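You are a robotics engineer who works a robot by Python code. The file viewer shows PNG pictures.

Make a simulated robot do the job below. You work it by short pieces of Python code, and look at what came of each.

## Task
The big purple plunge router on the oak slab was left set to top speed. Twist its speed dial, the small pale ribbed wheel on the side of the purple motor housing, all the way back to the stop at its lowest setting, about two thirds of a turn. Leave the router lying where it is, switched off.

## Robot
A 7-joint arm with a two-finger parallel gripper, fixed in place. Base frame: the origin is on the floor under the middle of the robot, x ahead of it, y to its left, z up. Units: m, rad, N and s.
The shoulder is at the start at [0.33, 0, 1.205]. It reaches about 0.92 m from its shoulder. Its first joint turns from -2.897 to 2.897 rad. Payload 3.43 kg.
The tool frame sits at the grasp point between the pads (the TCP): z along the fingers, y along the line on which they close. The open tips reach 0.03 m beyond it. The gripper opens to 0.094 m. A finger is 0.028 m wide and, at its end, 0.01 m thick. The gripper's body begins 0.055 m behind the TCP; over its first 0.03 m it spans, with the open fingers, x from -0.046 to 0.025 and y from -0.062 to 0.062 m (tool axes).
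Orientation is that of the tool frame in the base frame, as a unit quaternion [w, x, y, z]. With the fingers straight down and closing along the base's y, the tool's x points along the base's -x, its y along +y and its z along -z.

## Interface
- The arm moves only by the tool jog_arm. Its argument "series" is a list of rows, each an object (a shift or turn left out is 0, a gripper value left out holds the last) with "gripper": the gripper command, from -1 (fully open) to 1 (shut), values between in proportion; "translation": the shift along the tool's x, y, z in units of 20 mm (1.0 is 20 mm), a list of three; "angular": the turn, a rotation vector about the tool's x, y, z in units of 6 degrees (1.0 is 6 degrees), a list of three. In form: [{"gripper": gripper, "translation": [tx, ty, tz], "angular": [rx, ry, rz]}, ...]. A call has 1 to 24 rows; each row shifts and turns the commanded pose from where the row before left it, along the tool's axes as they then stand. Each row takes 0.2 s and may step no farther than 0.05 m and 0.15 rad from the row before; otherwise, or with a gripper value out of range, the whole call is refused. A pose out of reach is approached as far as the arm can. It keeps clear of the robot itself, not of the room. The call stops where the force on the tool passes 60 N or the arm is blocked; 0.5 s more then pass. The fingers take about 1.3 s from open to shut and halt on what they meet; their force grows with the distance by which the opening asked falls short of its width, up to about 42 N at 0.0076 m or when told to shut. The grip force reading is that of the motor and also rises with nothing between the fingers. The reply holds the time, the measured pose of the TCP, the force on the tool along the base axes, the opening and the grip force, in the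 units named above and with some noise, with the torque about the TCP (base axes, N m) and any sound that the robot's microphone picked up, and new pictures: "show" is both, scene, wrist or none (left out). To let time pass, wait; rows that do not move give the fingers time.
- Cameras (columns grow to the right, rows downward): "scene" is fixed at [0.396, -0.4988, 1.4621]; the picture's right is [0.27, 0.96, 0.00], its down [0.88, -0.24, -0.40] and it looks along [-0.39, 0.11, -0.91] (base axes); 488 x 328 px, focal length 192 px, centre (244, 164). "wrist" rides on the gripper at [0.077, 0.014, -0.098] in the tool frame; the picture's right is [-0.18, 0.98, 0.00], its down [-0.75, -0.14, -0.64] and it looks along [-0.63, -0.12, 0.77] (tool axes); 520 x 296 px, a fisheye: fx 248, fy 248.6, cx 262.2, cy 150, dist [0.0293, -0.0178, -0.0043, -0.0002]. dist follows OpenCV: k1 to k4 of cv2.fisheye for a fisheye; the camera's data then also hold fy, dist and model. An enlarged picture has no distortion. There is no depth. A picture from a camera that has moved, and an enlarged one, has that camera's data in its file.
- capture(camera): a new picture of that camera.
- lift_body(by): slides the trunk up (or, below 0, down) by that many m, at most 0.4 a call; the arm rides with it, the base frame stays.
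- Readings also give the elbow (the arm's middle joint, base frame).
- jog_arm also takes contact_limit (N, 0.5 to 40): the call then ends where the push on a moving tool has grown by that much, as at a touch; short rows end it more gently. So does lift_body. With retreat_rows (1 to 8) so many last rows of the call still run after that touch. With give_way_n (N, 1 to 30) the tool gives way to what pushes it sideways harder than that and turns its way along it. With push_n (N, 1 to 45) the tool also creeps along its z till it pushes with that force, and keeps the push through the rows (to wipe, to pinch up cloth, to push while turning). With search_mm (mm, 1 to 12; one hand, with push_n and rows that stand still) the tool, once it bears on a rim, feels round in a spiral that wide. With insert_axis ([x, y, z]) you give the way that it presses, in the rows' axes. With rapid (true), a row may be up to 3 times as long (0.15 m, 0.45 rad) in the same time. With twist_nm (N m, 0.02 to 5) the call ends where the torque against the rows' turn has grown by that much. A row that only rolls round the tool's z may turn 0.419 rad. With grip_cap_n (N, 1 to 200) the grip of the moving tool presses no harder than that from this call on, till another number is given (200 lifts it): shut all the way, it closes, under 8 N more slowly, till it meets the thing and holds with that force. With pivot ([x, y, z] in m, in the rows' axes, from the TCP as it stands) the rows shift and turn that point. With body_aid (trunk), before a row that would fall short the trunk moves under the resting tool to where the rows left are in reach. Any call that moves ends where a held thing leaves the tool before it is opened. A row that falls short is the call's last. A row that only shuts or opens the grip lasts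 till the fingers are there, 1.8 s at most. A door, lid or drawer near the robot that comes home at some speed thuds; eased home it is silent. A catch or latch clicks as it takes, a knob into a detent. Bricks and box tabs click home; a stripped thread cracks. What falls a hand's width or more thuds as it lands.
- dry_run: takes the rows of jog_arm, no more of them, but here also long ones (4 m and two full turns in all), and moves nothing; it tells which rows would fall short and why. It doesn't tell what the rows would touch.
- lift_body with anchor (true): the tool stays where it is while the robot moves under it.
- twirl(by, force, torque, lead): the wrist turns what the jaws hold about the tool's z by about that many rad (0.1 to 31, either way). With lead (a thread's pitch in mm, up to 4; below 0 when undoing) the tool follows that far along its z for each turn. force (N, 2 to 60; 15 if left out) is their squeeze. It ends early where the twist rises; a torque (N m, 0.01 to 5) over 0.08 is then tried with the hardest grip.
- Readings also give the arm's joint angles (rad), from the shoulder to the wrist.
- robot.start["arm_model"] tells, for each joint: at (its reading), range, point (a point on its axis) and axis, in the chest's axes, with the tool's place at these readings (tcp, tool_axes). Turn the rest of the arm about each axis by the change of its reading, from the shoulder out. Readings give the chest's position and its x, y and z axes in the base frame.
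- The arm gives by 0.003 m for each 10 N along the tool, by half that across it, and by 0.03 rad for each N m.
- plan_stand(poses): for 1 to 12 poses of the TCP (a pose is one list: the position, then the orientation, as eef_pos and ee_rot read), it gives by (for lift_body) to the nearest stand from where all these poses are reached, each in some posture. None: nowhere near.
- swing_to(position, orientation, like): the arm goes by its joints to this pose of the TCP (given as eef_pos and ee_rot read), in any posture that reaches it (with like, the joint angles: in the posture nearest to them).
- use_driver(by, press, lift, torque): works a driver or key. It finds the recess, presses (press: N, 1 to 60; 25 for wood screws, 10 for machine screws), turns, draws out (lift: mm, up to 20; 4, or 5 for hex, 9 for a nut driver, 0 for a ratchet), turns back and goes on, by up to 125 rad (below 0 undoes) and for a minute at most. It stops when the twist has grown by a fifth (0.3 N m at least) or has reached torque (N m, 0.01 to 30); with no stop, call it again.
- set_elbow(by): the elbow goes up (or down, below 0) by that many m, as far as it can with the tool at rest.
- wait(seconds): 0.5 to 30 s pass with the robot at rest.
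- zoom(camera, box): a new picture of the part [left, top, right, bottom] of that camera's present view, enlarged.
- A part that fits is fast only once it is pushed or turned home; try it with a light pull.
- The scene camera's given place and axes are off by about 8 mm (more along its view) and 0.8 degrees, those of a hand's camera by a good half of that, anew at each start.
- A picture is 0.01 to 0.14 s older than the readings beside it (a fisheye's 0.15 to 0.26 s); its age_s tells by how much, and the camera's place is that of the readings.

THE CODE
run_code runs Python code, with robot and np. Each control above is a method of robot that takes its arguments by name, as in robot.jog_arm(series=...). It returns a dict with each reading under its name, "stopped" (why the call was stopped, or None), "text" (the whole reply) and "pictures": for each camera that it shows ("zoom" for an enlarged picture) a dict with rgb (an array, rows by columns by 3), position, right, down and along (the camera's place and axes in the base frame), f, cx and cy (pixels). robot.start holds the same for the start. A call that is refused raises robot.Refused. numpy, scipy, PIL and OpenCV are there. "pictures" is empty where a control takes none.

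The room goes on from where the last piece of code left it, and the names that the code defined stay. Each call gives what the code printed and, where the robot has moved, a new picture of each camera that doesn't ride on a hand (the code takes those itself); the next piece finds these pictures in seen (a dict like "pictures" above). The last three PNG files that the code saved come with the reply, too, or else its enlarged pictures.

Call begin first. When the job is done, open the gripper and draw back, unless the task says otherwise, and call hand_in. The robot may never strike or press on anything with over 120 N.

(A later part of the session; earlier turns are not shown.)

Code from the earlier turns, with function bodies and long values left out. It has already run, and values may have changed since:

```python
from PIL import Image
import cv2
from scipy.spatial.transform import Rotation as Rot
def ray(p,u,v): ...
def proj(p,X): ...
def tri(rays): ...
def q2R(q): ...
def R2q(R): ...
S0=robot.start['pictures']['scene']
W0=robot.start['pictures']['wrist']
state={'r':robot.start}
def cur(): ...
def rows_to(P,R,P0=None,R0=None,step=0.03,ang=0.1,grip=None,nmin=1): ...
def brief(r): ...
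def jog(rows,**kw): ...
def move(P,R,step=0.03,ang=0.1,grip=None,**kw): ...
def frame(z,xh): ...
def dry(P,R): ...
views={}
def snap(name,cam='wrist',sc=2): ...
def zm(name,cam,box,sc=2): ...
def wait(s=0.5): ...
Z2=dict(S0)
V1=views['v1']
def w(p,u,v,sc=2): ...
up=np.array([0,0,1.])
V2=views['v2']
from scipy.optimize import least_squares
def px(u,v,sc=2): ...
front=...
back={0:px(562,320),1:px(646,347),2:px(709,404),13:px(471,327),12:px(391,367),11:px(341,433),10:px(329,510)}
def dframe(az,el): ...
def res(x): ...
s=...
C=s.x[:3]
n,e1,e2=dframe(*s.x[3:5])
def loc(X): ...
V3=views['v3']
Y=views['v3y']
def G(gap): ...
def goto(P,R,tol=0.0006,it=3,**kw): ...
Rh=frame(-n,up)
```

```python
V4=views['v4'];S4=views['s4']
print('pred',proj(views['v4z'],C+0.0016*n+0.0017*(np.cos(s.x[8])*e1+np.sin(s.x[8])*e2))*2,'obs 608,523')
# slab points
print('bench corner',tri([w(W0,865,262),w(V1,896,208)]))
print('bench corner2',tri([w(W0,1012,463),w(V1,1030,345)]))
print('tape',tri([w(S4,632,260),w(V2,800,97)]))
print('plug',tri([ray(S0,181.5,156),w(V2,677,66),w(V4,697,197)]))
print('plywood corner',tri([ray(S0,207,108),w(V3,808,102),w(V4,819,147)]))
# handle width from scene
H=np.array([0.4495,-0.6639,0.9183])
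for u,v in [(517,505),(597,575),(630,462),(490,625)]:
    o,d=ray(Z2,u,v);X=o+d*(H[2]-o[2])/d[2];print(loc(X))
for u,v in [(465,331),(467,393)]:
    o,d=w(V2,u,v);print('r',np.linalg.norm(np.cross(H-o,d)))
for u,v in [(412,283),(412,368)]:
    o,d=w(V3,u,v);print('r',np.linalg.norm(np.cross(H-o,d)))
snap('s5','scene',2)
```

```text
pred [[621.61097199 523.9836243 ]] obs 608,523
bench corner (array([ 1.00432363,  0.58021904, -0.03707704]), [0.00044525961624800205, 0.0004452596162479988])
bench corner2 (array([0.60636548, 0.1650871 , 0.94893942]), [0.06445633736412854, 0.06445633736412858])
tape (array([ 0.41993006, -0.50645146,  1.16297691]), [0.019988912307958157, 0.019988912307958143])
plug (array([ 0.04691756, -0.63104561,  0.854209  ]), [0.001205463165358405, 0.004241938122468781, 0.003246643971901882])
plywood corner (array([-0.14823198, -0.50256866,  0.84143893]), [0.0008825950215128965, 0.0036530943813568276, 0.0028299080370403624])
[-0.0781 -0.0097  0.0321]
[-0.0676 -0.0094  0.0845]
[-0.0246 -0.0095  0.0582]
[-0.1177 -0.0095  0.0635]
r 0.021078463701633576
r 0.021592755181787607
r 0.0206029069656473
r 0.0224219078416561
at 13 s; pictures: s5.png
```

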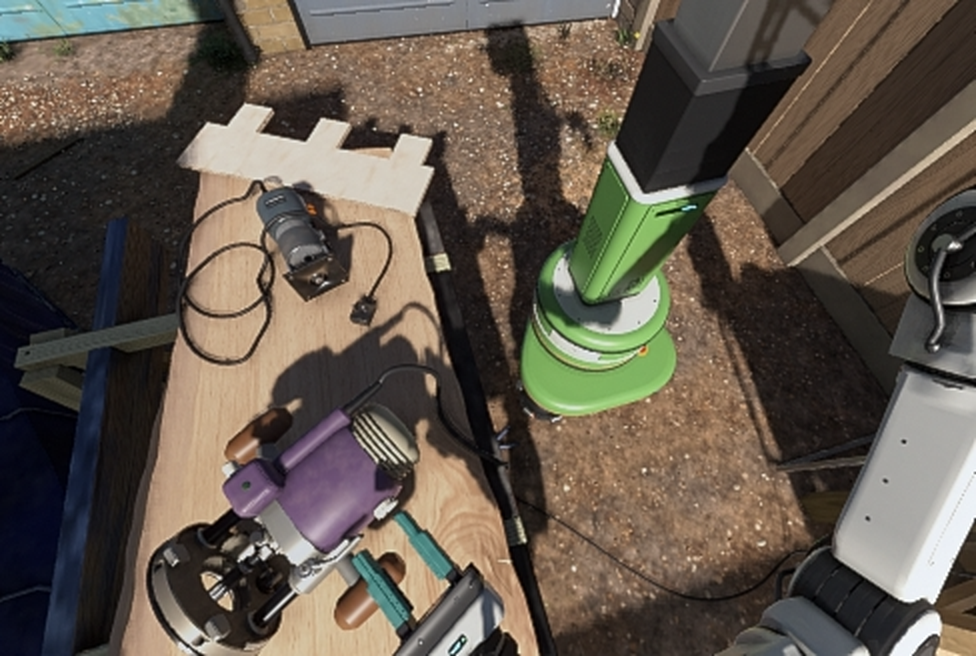

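```python
def Rroll(deg): # clockwise seen from outside, 0 = tool x up
    return frame(-n,up)@Rot.from_rotvec([0,0,np.radians(deg)]).as_matrix()
def dialzoom(name,half=24,X=None):
    p=robot.capture(camera='wrist')['pictures']['wrist'];views[name+'_f']=p
    u,v=proj(p,C if X is None else X)[0]
    return zm(name,'wrist',[round(u-half),round(v-half),round(u+half),round(v+half)],sc=1)
move(C+n*0.135+up*0.08,Rroll(0),step=0.015)
goto(C+n*0.135+up*0.02,Rroll(0),step=0.01)
dialzoom('c0');snap('v5')
for d in (45,90):
    dry(C+n*0.135+up*0.02,Rroll(d))
```

```text
{'stopped': None, 'time': 14.9, 'eef_pos': [0.4872, -0.5582, 1.0072], 'ee_rot': [0.687, 0.178, -0.681, 0.181], 'ft_force': [0.8, -0.3, 0.4], 'torque': [-0.01, 0.01, 0.0], 'finger_gap': 0.0403, 'gripper_force': 0.1, 'joint angles': [0.305, 0.899, 1.093, 1.497, 0.888, 1.145, 1.225], 'elbow': [0.605, -0.1211, 0.9869]}
{'stopped': None, 'time': 17.1, 'eef_pos': [0.4864, -0.5616, 0.9468], 'ee_rot': [0.686, 0.18, -0.682, 0.177], 'ft_force': [0.7, 0.4, 0.4], 'torque': [0.01, 0.03, -0.01], 'finger_gap': 0.0403, 'gripper_force': 0.0, 'joint angles': [0.34, 0.84, 1.096, 1.37, 0.904, 1.201, 1.351], 'elbow': [0.59, -0.128, 0.969]}
{'stopped': None, 'time': 18.3, 'eef_pos': [0.4867, -0.5618, 0.945], 'ee_rot': [0.686, 0.176, -0.683, 0.178], 'ft_force': [-0.4, 0.1, 0.0], 'torque': [0.02, 0.01, 0.02], 'finger_gap': 0.0403, 'gripper_force': 0.0, 'joint angles': [0.346, 0.84, 1.091, 1.363, 0.902, 1.21, 1.363], 'elbow': [0.5893, -0.1284, 0.9712]}
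{'stopped': None, 'time': 19.4, 'eef_pos': [0.4867, -0.561, 0.9493], 'ee_rot': [0.686, 0.176, -0.683, 0.179], 'ft_force': [0.3, 0.3, -0.1], 'torque': [-0.03, 0.0, -0.02], 'finger_gap': 0.0403, 'gripper_force': 0.0, 'joint angles': [0.34, 0.841, 1.094, 1.375, 0.902, 1.204, 1.353], 'elbow': [0.5914, -0.1242, 0.9711]}
{'stopped': None, 'time': 20.4, 'eef_pos': [0.4856, -0.5601, 0.9463], 'ee_rot': [0.685, 0.18, -0.682, 0.182], 'ft_force': [-0.8, 0.1, -0.1], 'torque': [-0.04, 0.0, 0.0], 'finger_gap': 0.0403, 'gripper_force': 0.0, 'joint angles': [0.332, 0.834, 1.098, 1.384, 0.909, 1.194, 1.351], 'elbow': [0.5884, -0.1253, 0.9673]}
every row is in reach
every row is in reach
at 20 s; pictures: scene, c0.png, v5.png
```

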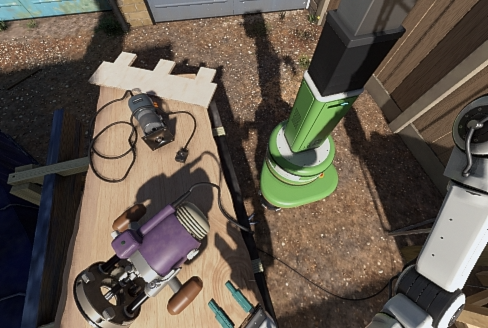

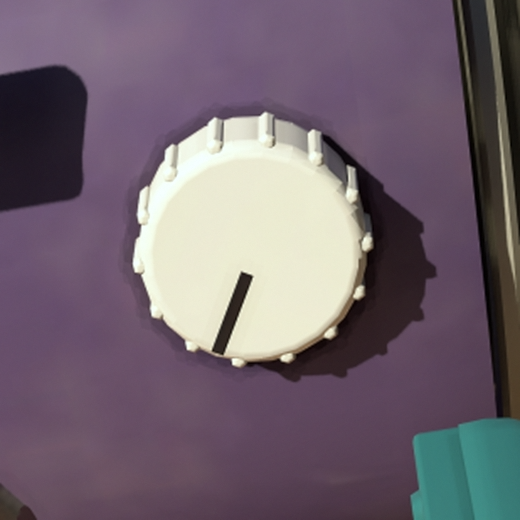

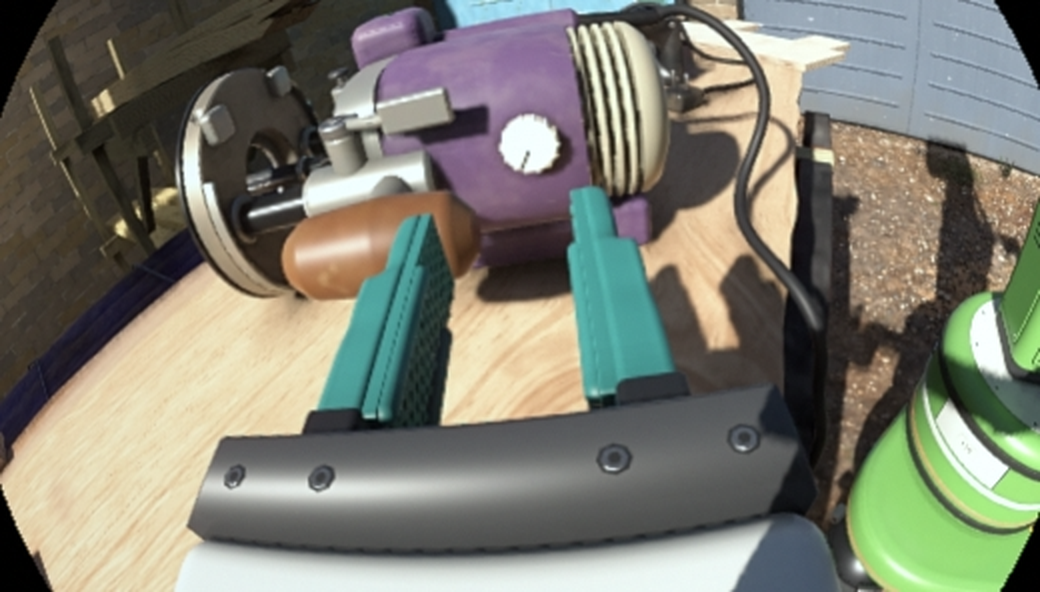

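```python
def rollrows(deg,stepdeg=6,grip=None):
    k=int(np.ceil(abs(deg)/stepdeg));r={'angular':[0,0,deg/k/6]}
    if grip is not None:r['gripper']=grip
    return [dict(r) for _ in range(k)]
def where(r=None):
    r=r or state['r'];P=np.array(r['eef_pos']);R=q2R(r['ee_rot'])
    F=np.array(r['ft_force']);T=np.array(r['torque'])
    roll=np.degrees(np.arctan2(R[:,0]@e2,R[:,0]@e1))
    tip=P+R[:,2]*0.025
    print('t',r['time'],'tip(r,u,n)mm',(loc(tip)*1000).round(1),'tilt',np.degrees([R[:,2]@e2,R[:,2]@e1]).round(2),'roll %.1f'%roll,'F',np.round([F@e2,F@e1,F@n],1),'T',np.round([T@e2,T@e1,T@n],2),'gap',r['finger_gap'],r['gripper_force'],r['stopped'])
where()
for i in range(3):
    jog([{}]);where()
jog(rollrows(45));where();wait();where();dialzoom('c45')
jog(rollrows(45));where();wait();where();dialzoom('c90');snap('v6')
print(state['r']['joint angles'])
```

```text
t 20.4 tip(r,u,n)mm [  0.7  18.9 109.4] tilt [-0.49 -0.05] roll 0.1 F [ 0.5 -0.1 -0.6] T [ 0.02 -0.   -0.03] gap 0.0403 0.0 None
t 20.7 tip(r,u,n)mm [  0.8  19.1 109.4] tilt [-0.41 -0.03] roll 0.2 F [ 0.1  0.4 -0.2] T [0.01 0.05 0.  ] gap 0.0403 0.1 None
t 21.0 tip(r,u,n)mm [  0.8  19.1 109.4] tilt [-0.23  0.04] roll 0.2 F [0.8 0.5 0.2] T [0.02 0.   0.02] gap 0.0403 0.0 None
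t 21.3 tip(r,u,n)mm [  0.8  19.1 109.4] tilt [-0.31 -0.13] roll 0.1 F [-0.5  0.1 -0.6] T [ 0.01  0.01 -0.  ] gap 0.0403 0.0 None
t 23.3 tip(r,u,n)mm [  1.5  19.4 109.4] tilt [-0.03  0.22] roll 44.9 F [ 0.5 -0.1 -0.2] T [-0.01 -0.02 -0.03] gap 0.0403 0.1 None
t 23.8 tip(r,u,n)mm [  1.4  19.4 109.5] tilt [-0.06  0.3 ] roll 44.8 F [-0.9  0.2 -0.4] T [ 0.01  0.03 -0.03] gap 0.0403 0.1 None
t 25.8 tip(r,u,n)mm [  0.2  18.6 109.4] tilt [-0.08  0.07] roll 90.0 F [-0.3  0.   0.2] T [ 0.03  0.03 -0.01] gap 0.0403 0.2 None
t 26.3 tip(r,u,n)mm [ -0.   19.  109.3] tilt [-0.08  0.15] roll 89.8 F [ 0.4 -0.4 -0. ] T [-0.02 -0.   -0.  ] gap 0.0403 0.0 None
[0.426, 0.714, 0.853, 1.4, 1.1, 1.321, 2.831]
at 26 s; pictures: scene, c45.png, c90.png, v6.png
```

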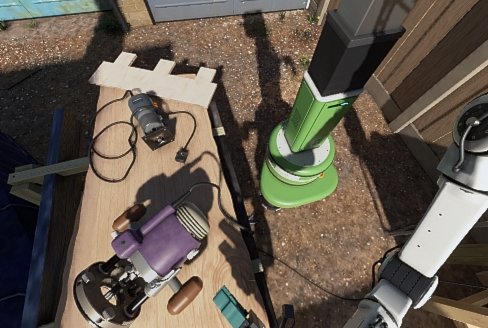

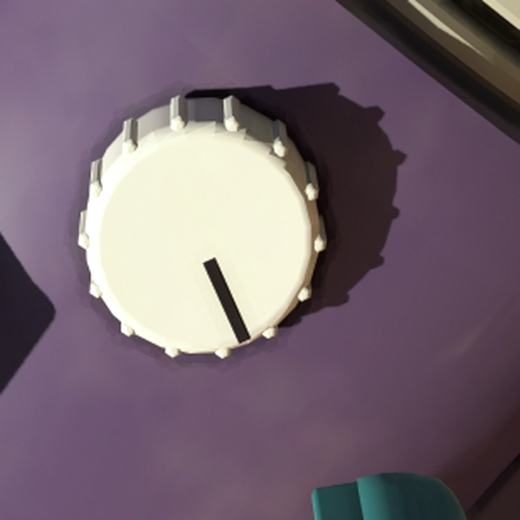

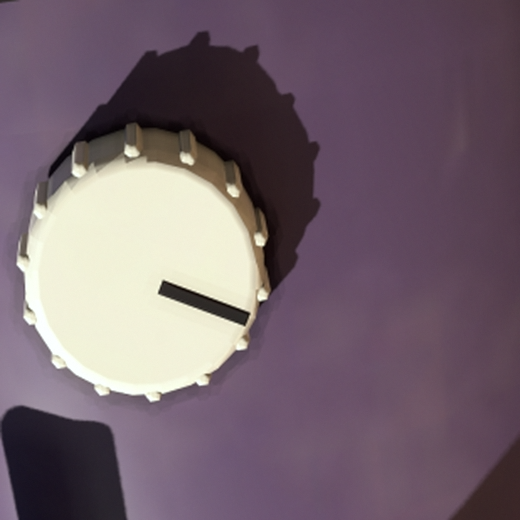

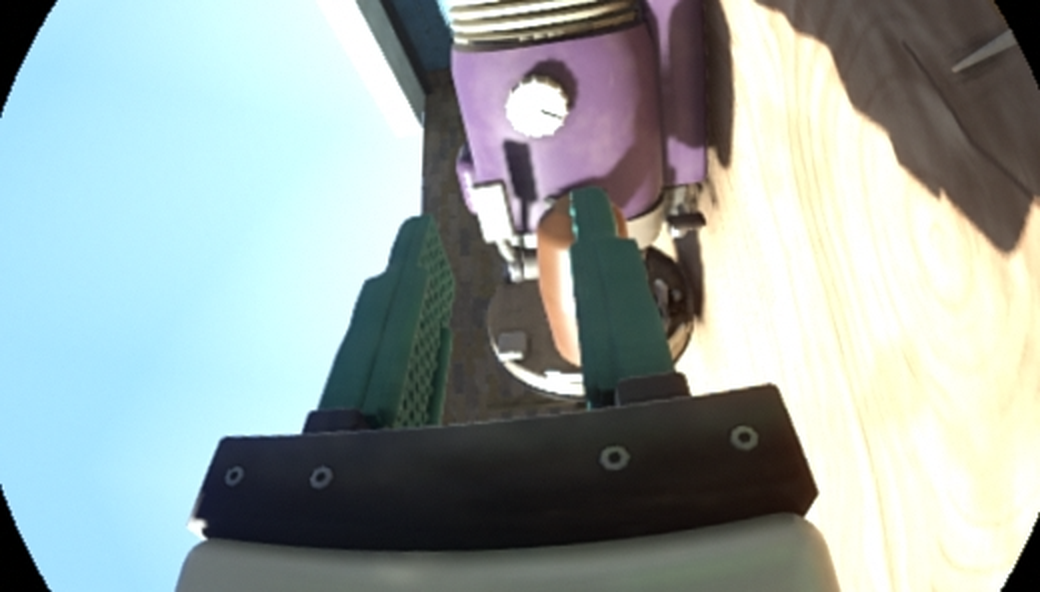

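```python
jog(rollrows(-135));wait();where();dialzoom('cm45')
jog(rollrows(-40));wait();where();dialzoom('cm85');snap('v7')
jog(rollrows(85));wait();where();dialzoom('c0b')
print(state['r']['joint angles'])
from scipy import ndimage as ndi
def pointer(p,show=False):
    im=p['rgb'].astype(float);g=im.min(2)
    m=g>170
    lab,k=ndi.label(m);c=proj(p,C)[0]
    sz=ndi.sum(m,lab,range(1,k+1));cm=np.array(ndi.center_of_mass(m,lab,range(1,k+1)))[:,::-1]
    sc=[sz[i]*(np.linalg.norm(cm[i]-c)<170) for i in range(k)];i=int(np.argmax(sc))
    ys,xs=np.nonzero(lab==i+1);hull=cv2.convexHull(np.stack([xs,ys],1).astype(np.int32))
    hm=np.zeros(g.shape,np.uint8);cv2.fillConvexPoly(hm,hull,1)
    d=(im.mean(2)<130)&(ndi.binary_erosion(hm,iterations=3))
    l2,k2=ndi.label(d);s2=ndi.sum(d,l2,range(1,k2+1));c2=np.array(ndi.center_of_mass(d,l2,range(1,k2+1)))[:,::-1]
    j=int(np.argmax([s2[q]/(1+(np.linalg.norm(c2[q]-cm[i])/60)**4) for q in range(k2)]))
    ys,xs=np.nonzero(l2==j+1);Q=np.stack([xs,ys],1).astype(float);mu=Q.mean(0)
    ev,V=np.linalg.eigh(np.cov((Q-mu).T));t=V[:,1]
    if t@(mu-cm[i])<0:t=-t
    L=np.sqrt(12*ev[1]);return mu-t*L/2,mu+t*L/2
names=['v2z','v3z','v4z','c0','c45','c90','cm45','cm85','c0b']
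obs={}
tiles=[]
for k in names:
    obs[k]=pointer(views[k]);print(k,np.round(obs[k],1).tolist(),proj(views[k],C).round(1),views[k]['f'])
    im=views[k]['rgb'].copy()
    for q in obs[k]:cv2.circle(im,tuple(int(round(x)) for x in q),3,(255,0,0),-1)
    cv2.circle(im,tuple(int(round(x)) for x in proj(views[k],C)[0]),3,(0,0,255),-1)
    tiles.append(cv2.resize(im,(400,400)))
Image.fromarray(np.vstack([np.hstack(tiles[i:i+3]) for i in(0,3,6)])).save('tiles.png')
```

```text
t 31.8 tip(r,u,n)mm [  1.6  17.9 110.9] tilt [-0.24  0.24] roll -45.1 F [-0.2  0.7  0.1] T [0.02 0.01 0.  ] gap 0.0403 0.0 None
t 34.0 tip(r,u,n)mm [  0.9  17.3 111.3] tilt [-0.2   0.04] roll -85.2 F [0.3 0.5 0.1] T [ 0.05 -0.02 -0.02] gap 0.0403 0.0 None
t 37.9 tip(r,u,n)mm [-1.000e-01  1.770e+01  1.094e+02] tilt [-0.06 -0.  ] roll -0.3 F [-0.3 -0.2  0.3] T [0.   0.02 0.01] gap 0.0403 0.1 None
[0.342, 0.833, 1.087, 1.375, 0.915, 1.204, 1.346]
v2z [[310.8, 257.5], [304.0, 228.9]] [[255.1 282.6]] 1575.7
v3z [[261.1, 294.7], [231.8, 358.0]] [[266.1 278.8]] 1939.8
v4z [[304.8, 259.9], [278.1, 303.3]] [[314.3 246.9]] 1546.5
c0 [[246.9, 273.2], [217.4, 351.3]] [[257.4 263.4]] 1939.8
c45 [[208.4, 259.7], [244.2, 339.7]] [[256.7 272.3]] 1939.8
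c90 [[159.8, 286.4], [247.7, 319.1]] [[255.4 268.9]] 1939.8
cm45 [[282.8, 304.0], [203.3, 340.1]] [[258.9 269.3]] 1939.8
cm85 [[291.4, 361.3], [202.2, 338.1]] [[264.2 274. ]] 1939.8
c0b [[252.9, 271.2], [222.5, 354.9]] [[258.5 268.1]] 1939.8
at 38 s; pictures: scene, v7.png, c0b.png, tiles.png
```

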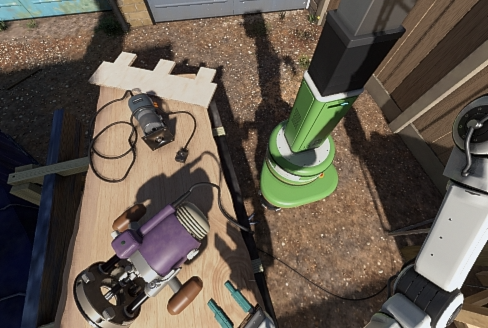

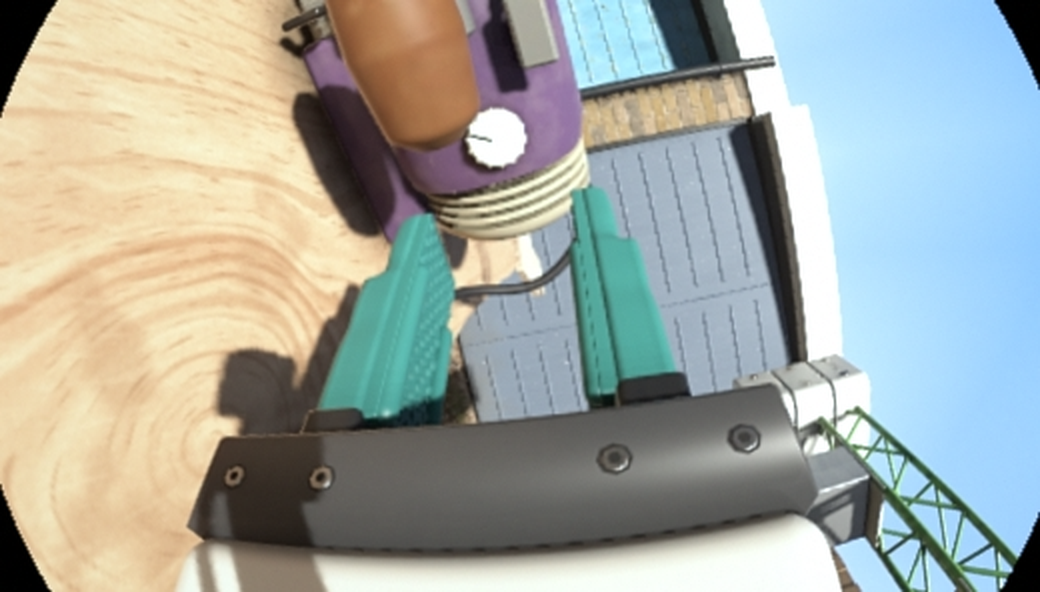

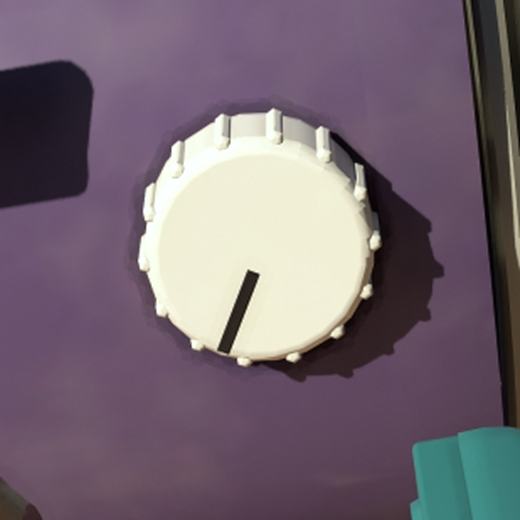

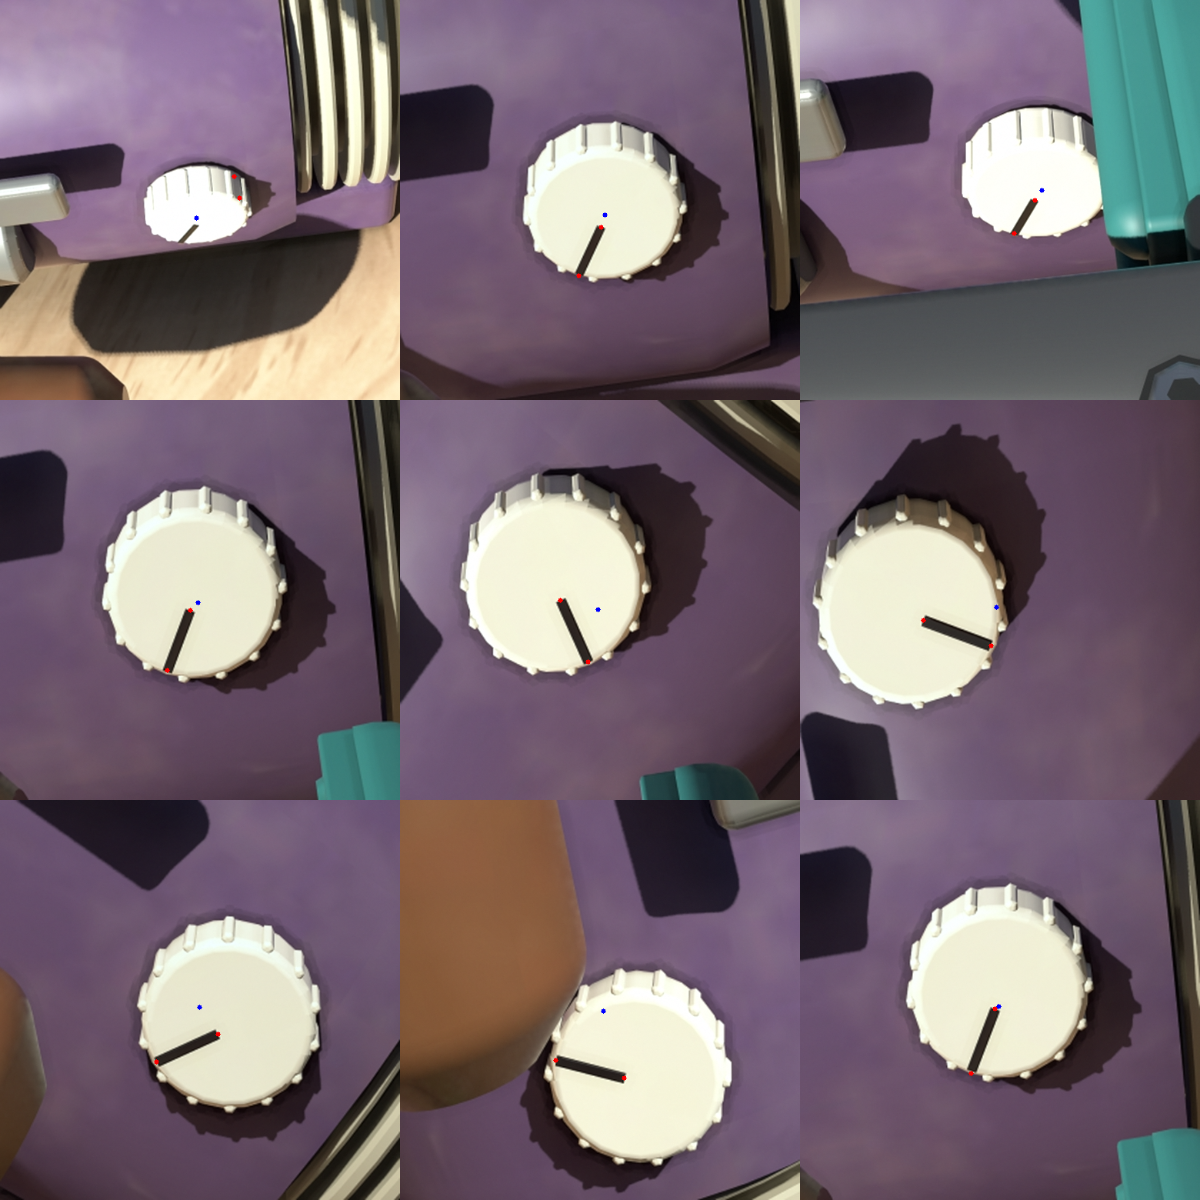

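```python
obs['v2z']=(px(510,586),px(470,630))
def corr(p,x):
    q=dict(p);A=np.stack([p['right'],p['down'],p['along']],1)
    q['position']=np.array(p['position'])+A@x[:3];B=A@Rot.from_rotvec(x[3:6]).as_matrix()
    q['right'],q['down'],q['along']=B.T;return q
ribs={'v3z':front,
 'c0':np.array([(268,140),(317,159),(353,195),(368,241),(360,291),(331,332),(288,357),(238,361),(193,345),(157,312),(139,267),(144,218),(171,174),(216,146)],float),
 'c45':np.array([(178,123),(232,124),(279,148),(311,191),(320,243),(305,293),(270,332),(222,352),(173,351),(128,330),(95,290),(85,242),(97,189),(131,146)],float),
 'c90':np.array([(81,170),(133,152),(187,158),(234,189),(261,239),(263,294),(243,343),(203,379),(153,395),(102,390),(59,362),(30,317),(24,263),(40,211)],float)}
def match(P,Q):
    d=np.linalg.norm((P-P.mean(0))[None]-(Q-Q.mean(0))[:,None],axis=2);return d.argmin(1)
def res2(x,extra=None):
    Cc=x[:3];nn,u1,u2=dframe(x[3],x[4]);r,ph,h,pa,r1,r2,hf=x[5:12];hx=x[12:18];o=[]
    ang=ph+np.arange(14)*2*np.pi/14
    X=Cc+r*(np.cos(ang)[:,None]*u1+np.sin(ang)[:,None]*u2)
    d=np.cos(pa)*u1+np.sin(pa)*u2
    for j,k in enumerate(names):
        p=corr(views[k],hx);sh=x[18+2*j:20+2*j]
        o.append(sh/5)   # per-view pose noise, px
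        o.append((proj(p,Cc+hf*nn+r1*d)[0]+sh-obs[k][0])/1.0);o.append((proj(p,Cc+hf*nn+r2*d)[0]+sh-obs[k][1])/3)
        if k in ribs:
            P=proj(p,X)+sh;o.append((P[match(P,ribs[k])]-ribs[k]).ravel()/1.2)
        if k=='v3z':
            for kk,v in back.items():o.append((proj(p,X[kk]-h*nn)[0]+sh-v)/1.5)
    o.append(hx[:3]/0.004);o.append(hx[3:]/0.008)
    return np.concatenate(o)
x0=np.r_[s.x,np.zeros(6+2*len(names))]
xs=np.r_[[.01]*3,[1,1,.01,1,.01,1,.01,.01,.01],[.01]*3,[.1]*3,[50]*(2*len(names))]
s2=least_squares(res2,x0,x_scale=xs)
cov=np.linalg.inv(s2.jac.T@s2.jac)
print(s2.x[:18].round(4),np.degrees(s2.x[[3,4,6,8]]),s2.cost,len(s2.fun));print(np.sqrt(np.diag(cov))[:18].round(4));print(s2.x[18:].round(1))
print(loc(s2.x[:3]))
```

```text
[ 3.6460e-01 -6.2160e-01  9.3580e-01  5.0680e-01 -4.1000e-03  1.4000e-02
  2.9820e-01  8.4000e-03  3.6645e+00  2.0000e-03  1.3000e-02  1.0000e-03
  4.2000e-03 -6.1000e-03 -8.0000e-04  1.7000e-03  2.7000e-03 -3.4000e-03] [ 29.0371882   -0.23205955  17.08759723 209.96155231] 32.36208578056112 186
[0.0027 0.0015 0.0003 0.0063 0.0072 0.0001 0.0055 0.0002 0.0121 0.0001
 0.0002 0.0002 0.0013 0.002  0.0027 0.0055 0.0054 0.0048]
[ 2.2 -5.2 -1.   8.2 -4.6  0.8 -5.8  7.1  3.5 -6.9 -0.  -5.2 -0.4 -4.9
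  4.5  2.9 -1.5  1.1]
[ 0.0062  0.0076 -0.0011]
at 38 s; pictures: none, as the robot has not moved
```

```python
hx=s2.x[12:18].copy();C=s2.x[:3].copy();n,e1,e2=dframe(s2.x[3],0.0)
def cv(k):return corr(views[k],hx)
# camera in tool frame
Rt=q2R(state['r']['ee_rot']);Pt=np.array(state['r']['eef_pos'])
pf=robot.capture(camera='wrist')['pictures']['wrist']
camT=dict(pf);camT['position']=Rt.T@(pf['position']-Pt)
for k in('right','down','along'):camT[k]=Rt.T@pf[k]
camTc=corr(camT,hx);print(camT['position'],camTc['position'])
for cam in(camT,camTc):
  for (u,v),y in [((349,230),-0.04705),((665,178),0.04705),((431,214),-0.02015),((571,190),0.02015),((454,288),-0.02015),((380,296),-0.04705)]:
    o,d=w(cam,u,v);print(y,(o+d*(0.03-o[2])/d[2]).round(4))
for nm,rs in {'lever top corner':[w(cv('v3y'),352,283),w(cv('v2z'),142,455)],'lever low corner':[w(cv('v3y'),381,388),w(cv('v2z'),178,562)],
              'handle end':[w(cv('v3y'),461,765),w(cv('v2'),533,355)],'handle mid':[w(cv('v2'),470,361),w(cv('v3'),412,324)]}.items():
    X,e=tri(rs);print(nm,X.round(4),loc(X),np.round(e,4))
zm('tips','wrist',[180,70,340,170])
```

```text
[ 0.07788241  0.01471221 -0.09817235] [ 0.08221451  0.01981377 -0.09487433]
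-0.04705 [ 0.0109 -0.0545  0.03  ]
0.04705 [0.0101 0.043  0.03  ]
-0.02015 [ 0.0106 -0.0269  0.03  ]
0.02015 [0.0105 0.0153 0.03  ]
-0.02015 [-0.0181 -0.0277  0.03  ]
-0.04705 [-0.0165 -0.0542  0.03  ]
-0.04705 [ 0.0169 -0.0472  0.03  ]
0.04705 [0.0166 0.0477 0.03  ]
-0.02015 [ 0.0168 -0.0204  0.03  ]
0.02015 [0.0169 0.0207 0.03  ]
-0.02015 [-0.0111 -0.021   0.03  ]
-0.04705 [-0.0097 -0.0468  0.03  ]
lever top corner [ 0.381  -0.6511  0.9715] [-0.0337  0.0358  0.    ] [0.0006 0.0006]
lever low corner [ 0.3839 -0.6487  0.956 ] [-0.0331  0.0202  0.0037] [0.0004 0.0004]
handle end [ 0.4199 -0.6222  0.9186] [-0.0273 -0.0171  0.0481] [0.0005 0.0005]
handle mid [ 0.4425 -0.6611  0.9218] [-0.0723 -0.014   0.0489] [0.0014 0.0014]
at 38 s; pictures: tips.png
```

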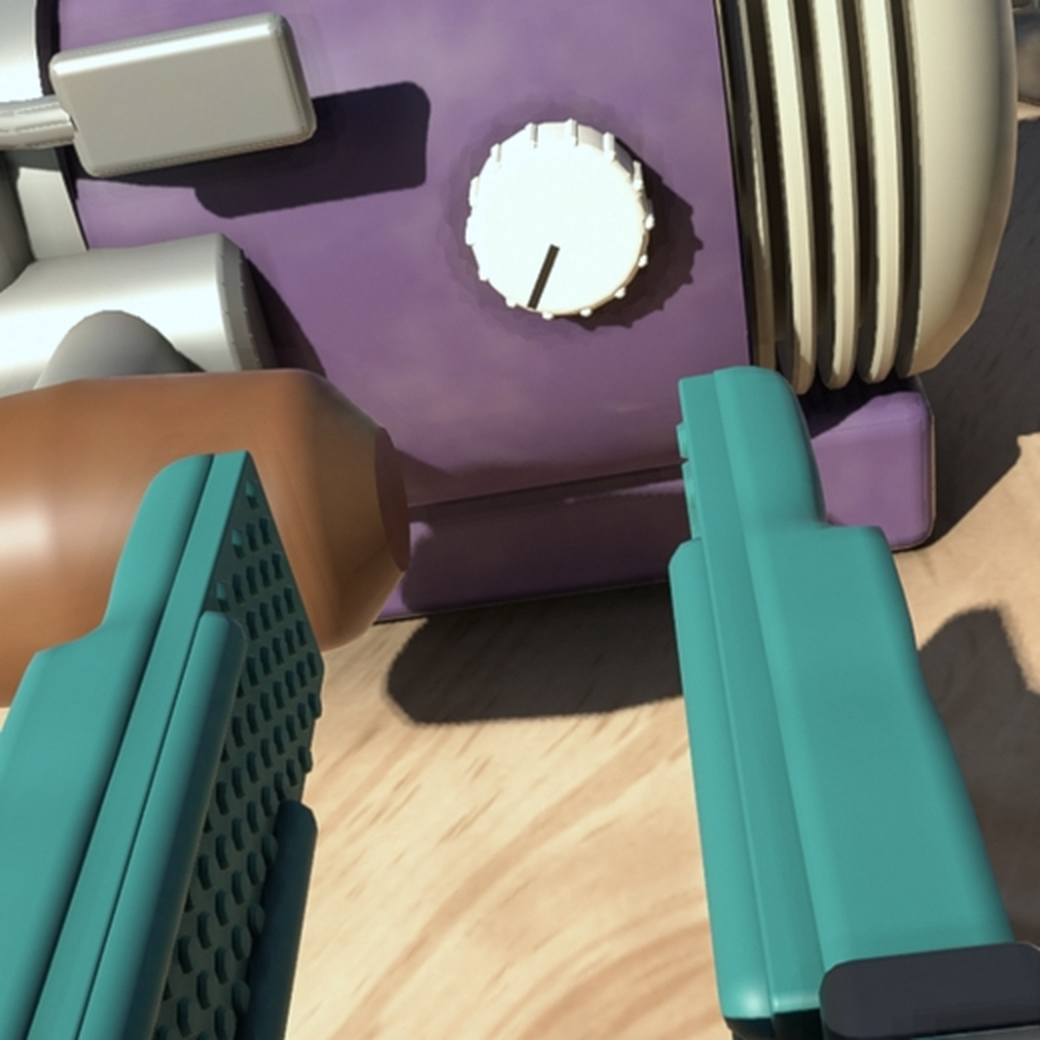

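```python
def toolcam(p):
    q=dict(p)
    for k in('position','right','down','along'):q[k]=camT[k]
    return q
# the mount in the tool frame, averaged over a few readings
acc=[]
for i in range(6):
    r=wait();Rt=q2R(r['ee_rot']);Pt=np.array(r['eef_pos']);pf=robot.capture(camera='wrist')['pictures']['wrist']
    acc.append(np.r_[Rt.T@(pf['position']-Pt),Rt.T@pf['right'],Rt.T@pf['down'],Rt.T@pf['along']])
acc=np.array(acc);print(acc.mean(0).round(4),acc.std(0).round(4))
m=acc.mean(0);U,_,Vt=np.linalg.svd(m[3:].reshape(3,3).T);A=U@Vt
camT['position']=m[:3];camT['right'],camT['down'],camT['along']=A.T
def res3(x):
    o=[res2(x[:-3])];hw,pad,zt=x[-3:];hxx=x[12:18]
    c=corr(toolcam(views['tips']),hxx);g=0.02015+pad
    for X,uv in [((hw,-g,zt),(247,451)),((hw,g,zt),(680,381)),((-hw,-g,zt),(323,660))]:
        o.append((proj(c,np.array(X))[0]-px(*uv))/2)
    c=corr(camT,hxx);g=0.04705+pad
    for X,uv in [((hw,-g,zt),(349,230)),((hw,g,zt),(665,178))]:
        o.append((proj(c,np.array(X))[0]-px(*uv))/0.8)
    o.append([(zt-0.03)/0.001,(hw-0.014)/0.001,pad/0.001])
    return np.concatenate(o)
s3=least_squares(res3,np.r_[s2.x,0.014,0,0.03],x_scale=np.r_[xs,.01,.01,.01])
cov=np.linalg.inv(s3.jac.T@s3.jac)
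print(s3.x[:18].round(4),s3.x[-3:].round(4),np.degrees(s3.x[[3,4,6,8]]),s3.cost);print(np.sqrt(np.diag(cov))[:18].round(4));print(s3.x[18:-3].round(1),s3.fun[-13:].round(1))
print(loc(s3.x[:3]))
```

```text
[ 0.0777  0.0148 -0.0982 -0.1859  0.9826  0.0032 -0.7535 -0.1404 -0.6423
 -0.6306 -0.1218  0.7665] [0.     0.0001 0.     0.0007 0.0001 0.0007 0.     0.0001 0.     0.0002
 0.001  0.    ]
[ 3.6810e-01 -6.1970e-01  9.3570e-01  5.0770e-01 -7.0000e-03  1.4000e-02
  2.9860e-01  8.3000e-03  3.6642e+00  2.0000e-03  1.3000e-02  1.0000e-03
  5.2000e-03 -2.7000e-03 -2.9000e-03  5.0000e-03 -5.0000e-04 -5.3000e-03] [0.0134 0.0012 0.0306] [ 29.09132115  -0.40106227  17.10933094 209.94126508] 40.32338112107779
[0.0013 0.0008 0.0003 0.0058 0.007  0.0001 0.0044 0.0002 0.0116 0.0001
 0.0002 0.0002 0.0006 0.001  0.0014 0.0053 0.0036 0.0035]
[  0.5 -11.8  -0.7   7.5  -3.4  -0.8  -5.1   8.6   3.7  -4.8   0.1  -2.3
   0.8  -3.2   6.2   5.1  -0.9   2.6] [-0.2  0.   0.8 -0.4 -0.5  1.3  2.   0.  -1.   0.5  0.6 -0.6  1.2]
[ 0.     -0.0001  0.0041]
at 41 s; pictures: scene
```

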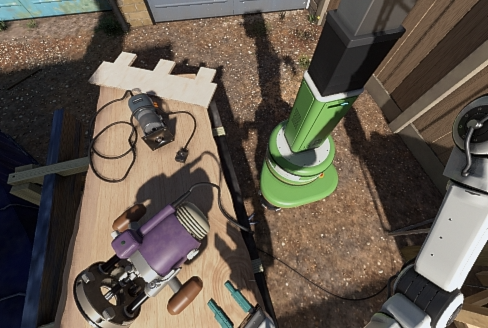

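```python
hx=s3.x[12:18].copy();C=s3.x[:3].copy();n,e1,e2=dframe(s3.x[3],0.0)
np.set_printoptions(suppress=True)
def where(r=None):
    r=r or state['r'];P=np.array(r['eef_pos']);R=q2R(r['ee_rot'])
    F=np.array(r['ft_force']);T=np.array(r['torque'])
    roll=np.degrees(np.arctan2(R[:,0]@e2,R[:,0]@e1))
    tip=P+R[:,2]*0.030
    print('t',r['time'],'tip(r,u,n)mm',(loc(tip)*1000).round(1),'tilt',np.degrees([R[:,2]@e2,R[:,2]@e1]).round(2),'roll %.1f'%roll,'F',np.round([F@e2,F@e1,F@n],1),'T',np.round([T@e2,T@e1,T@n],2),'gap',r['finger_gap'],r['gripper_force'],r['stopped'])
def tipto(nn,roll,r=0,u=0,step=0.005,ang=0.08,grip=None,**kw):
    R=Rroll(roll);P=C+n*(nn+0.03)+e2*r+e1*u
    rows=rows_to(P,R,step=step,ang=ang,grip=grip)
    for i in range(0,len(rows),24):
        q=jog(rows[i:i+24],**kw)
        if q['stopped']:break
    where();return q
tipto(0.10,80,u=0.004);wait();where()
tipto(0.085,80,grip=1.0,contact_limit=4);wait(1.5);where()
tipto(0.04,80,contact_limit=3);wait();where()
print(state['r']['joint angles'],state['r']['elbow'])
snap('v8');zm('s8','scene',[150,215,300,328])
```

```text
t 45.0 tip(r,u,n)mm [  0.9   5.6 101.1] tilt [-0.12  0.24] roll 80.4 F [ 0.4 -0.4  0.3] T [ 0.02  0.01 -0.05] gap 0.0403 0.1 None
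t 45.5 tip(r,u,n)mm [  1.    5.5 101. ] tilt [-0.05  0.29] roll 80.4 F [-0.4  0.4  0.3] T [ 0.   -0.01  0.  ] gap 0.0403 0.0 None
t 46.7 tip(r,u,n)mm [-0.1 -0.8 83.7] tilt [-0.1  -0.01] roll 79.9 F [ 0.8 -0.5 -0.4] T [-0.02 -0.02  0.01] gap 0.0 30.2 None
t 48.2 tip(r,u,n)mm [-0.1 -0.8 84. ] tilt [-0.1  -0.01] roll 79.9 F [-0.3  0.4  0.5] T [-0.01 -0.02  0.  ] gap 0.0 29.9 None
t 50.4 tip(r,u,n)mm [-1.3 -0.2 39.3] tilt [ 0.04 -0.  ] roll 79.9 F [-0.1 -0.3  0.5] T [-0.01  0.01 -0.  ] gap 0.0 29.5 None
t 50.9 tip(r,u,n)mm [-1.5 -0.2 39.7] tilt [-0.2  -0.05] roll 79.8 F [-0.1  0.6  0.6] T [-0.01 -0.01  0.  ] gap 0.0 29.8 None
[0.506, 0.698, 0.902, 1.424, 1.133, 1.199, 2.658] [0.5386, -0.1471, 0.9394]
at 51 s; pictures: scene, v8.png, s8.png
```

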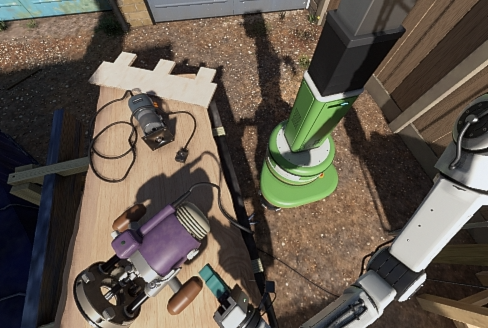

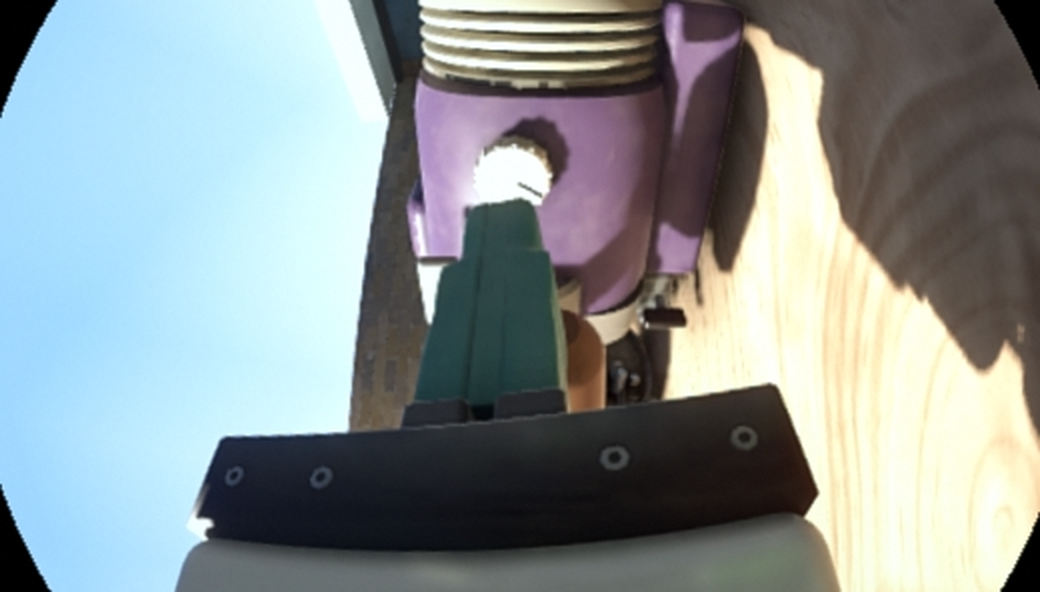

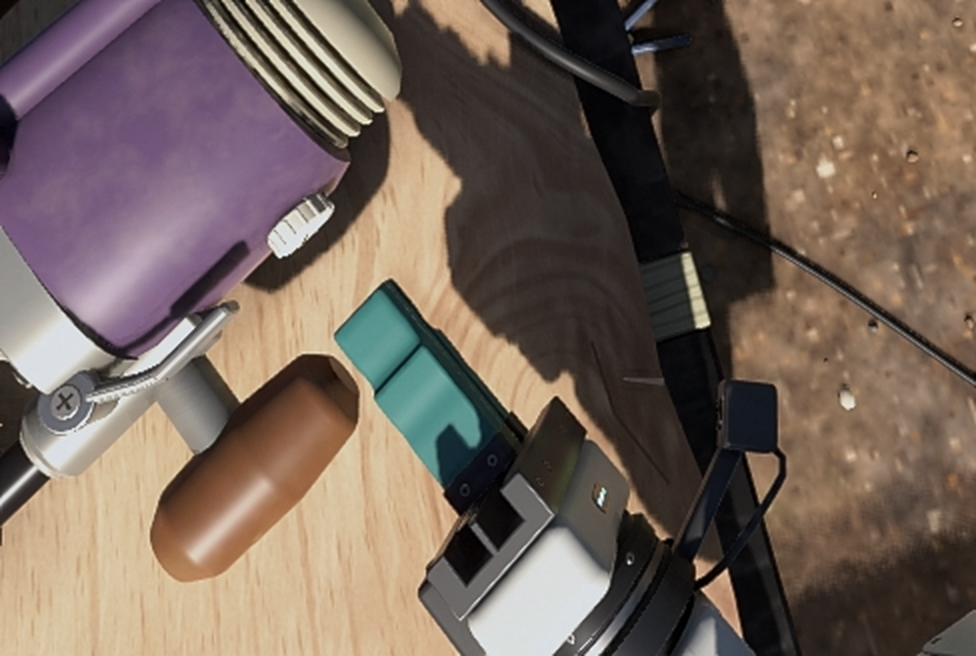

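```python
tipto(0.012,80,step=0.003,contact_limit=2.5);wait();where()
q=jog([{'translation':[0,0,0.035]}]*24,contact_limit=2.0);where();print(q['text'])
wait();where()
snap('v9');zm('s9','scene',[165,230,255,300])
```

```text
t 53.3 tip(r,u,n)mm [-0.9 -0.1 10. ] tilt [-0.1  -0.01] roll 79.9 F [-0.4  0.4  0. ] T [-0.    0.   -0.01] gap 0.0 29.6 None
t 53.8 tip(r,u,n)mm [-1.   0.2 10.1] tilt [-0.09 -0.07] roll 79.7 F [0.6 1.  0.2] T [0.03 0.   0.02] gap 0.0 30.0 None
t 57.7 tip(r,u,n)mm [0.1 0.2 1.7] tilt [0.   0.11] roll 79.9 F [-0.4 -0.4  0. ] T [-0.01  0.    0.03] gap 0.0 29.9 stopped in row 17: the force on the tool changed by as much as was asked; the commanded pose now lies on the row's line, as far along as the tool got
time: 57.7
eef_pos: [0.3958, -0.6042, 0.9358]
ee_rot: [-0.411, 0.303, 0.638, -0.576]
ft_force: [0.2, -0.3, -0.4]
torque: [0.03, 0.0, 0.0]
finger_gap: 0.0
gripper_force: 29.9
joint angles: [0.569, 0.698, 0.913, 1.429, 1.152, 1.129, 2.649]
elbow: [0.5272, -0.1591, 0.9372]
joints allow a turn about the tool's z of: [0.349, -6.283]
trunk travel left (down, up): [-0.4, 0.21]
chest position: [0.3294, 0.0004, 1.2045]
chest axes: [[1.0, -0.0001, -0.0002], [0.0001, 1.0, 0.0001], [0.0002, -0.0001, 1.0]]
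stopped in row 17: the force on the tool changed by as much as was asked; the commanded pose now lies on the row's line, as far along as the tool got
t 58.2 tip(r,u,n)mm [0.1 0.2 1.7] tilt [0.   0.11] roll 79.9 F [ 0.1 -0.4  0. ] T [-0.01  0.01 -0.  ] gap 0.0 29.8 None
at 58 s; pictures: scene, v9.png, s9.png
```

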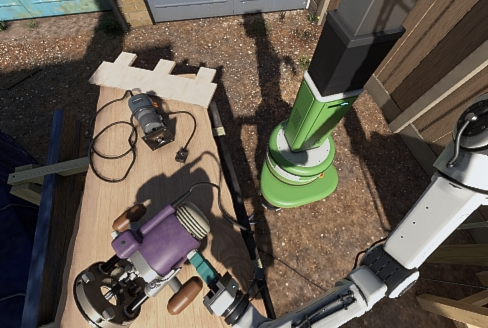

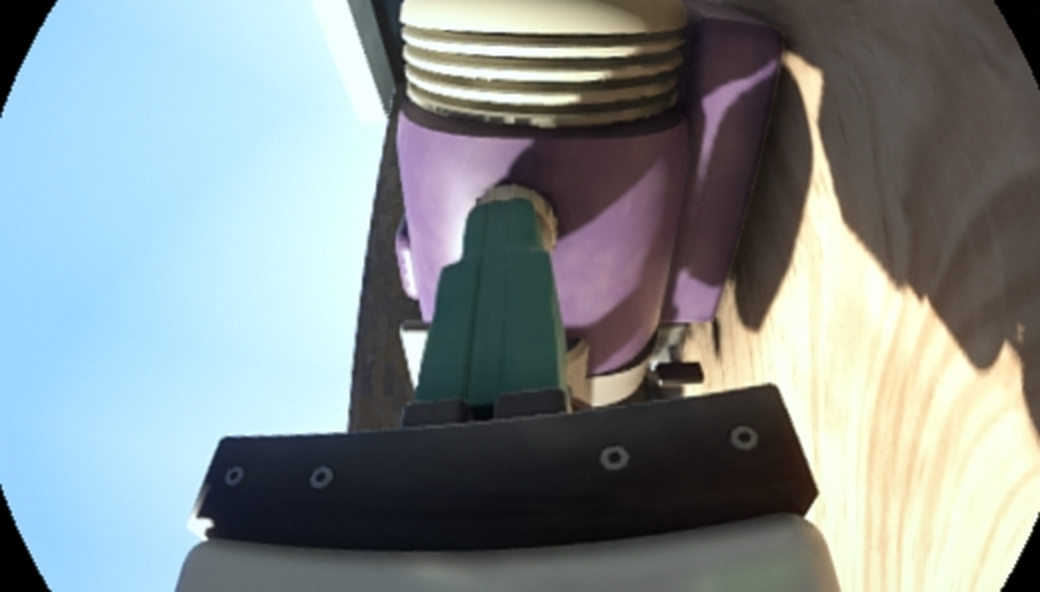

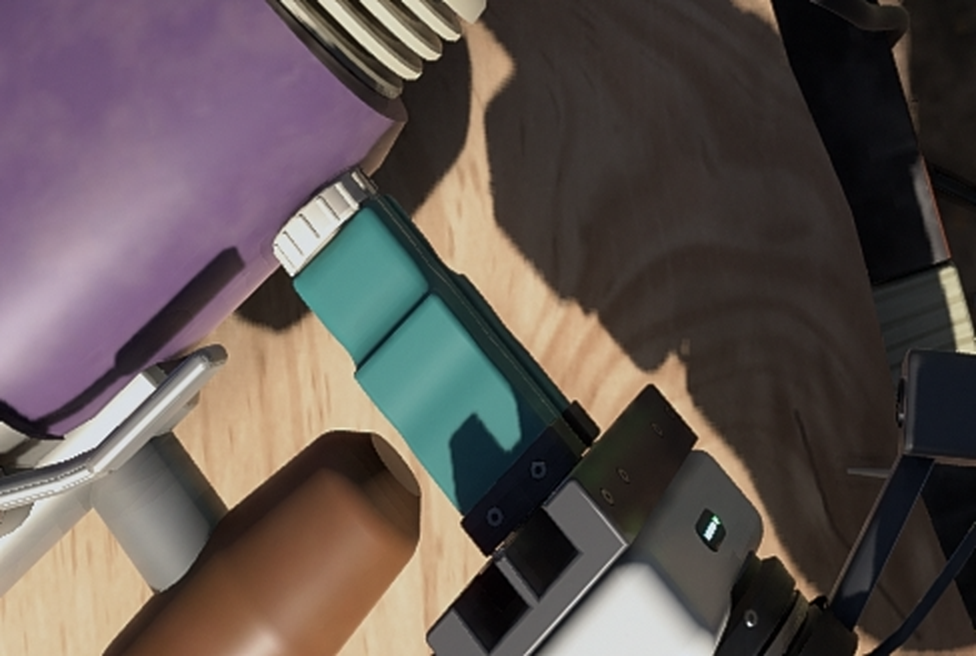

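```python
jog([{'translation':[0,0,-0.1]}]*3);where()
jog([{'gripper':G(0.040)}]);wait();where()
tipto(-0.003,80,step=0.001,contact_limit=2.5);wait();where()
snap('v10');zm('v10z','wrist',[215,70,300,155]);zm('s10','scene',[165,230,255,310])
```

```text
t 59.0 tip(r,u,n)mm [-0.3 -1.5  7.9] tilt [-0.1  -0.01] roll 79.9 F [-0.2  0.9  0.2] T [ 0.01 -0.03  0.03] gap 0.0 29.7 None
t 60.5 tip(r,u,n)mm [ 0.4 -1.1  8.8] tilt [-0.1  -0.01] roll 79.9 F [ 0.1 -0.6  0.7] T [0. 0. 0.] gap 0.0399 0.1 None
t 63.1 tip(r,u,n)mm [ 0.4  1.7 -3.9] tilt [-0.1  -0.01] roll 79.9 F [ 0.  -0.6  0.8] T [0.02 0.   0.02] gap 0.0399 0.1 None
t 63.6 tip(r,u,n)mm [ 0.4  1.7 -3.9] tilt [-0.1  -0.01] roll 79.9 F [-0.8 -0.1  0.1] T [ 0.02  0.   -0.02] gap 0.0399 0.1 None
at 64 s; pictures: scene, v10.png, v10z.png, s10.png
```

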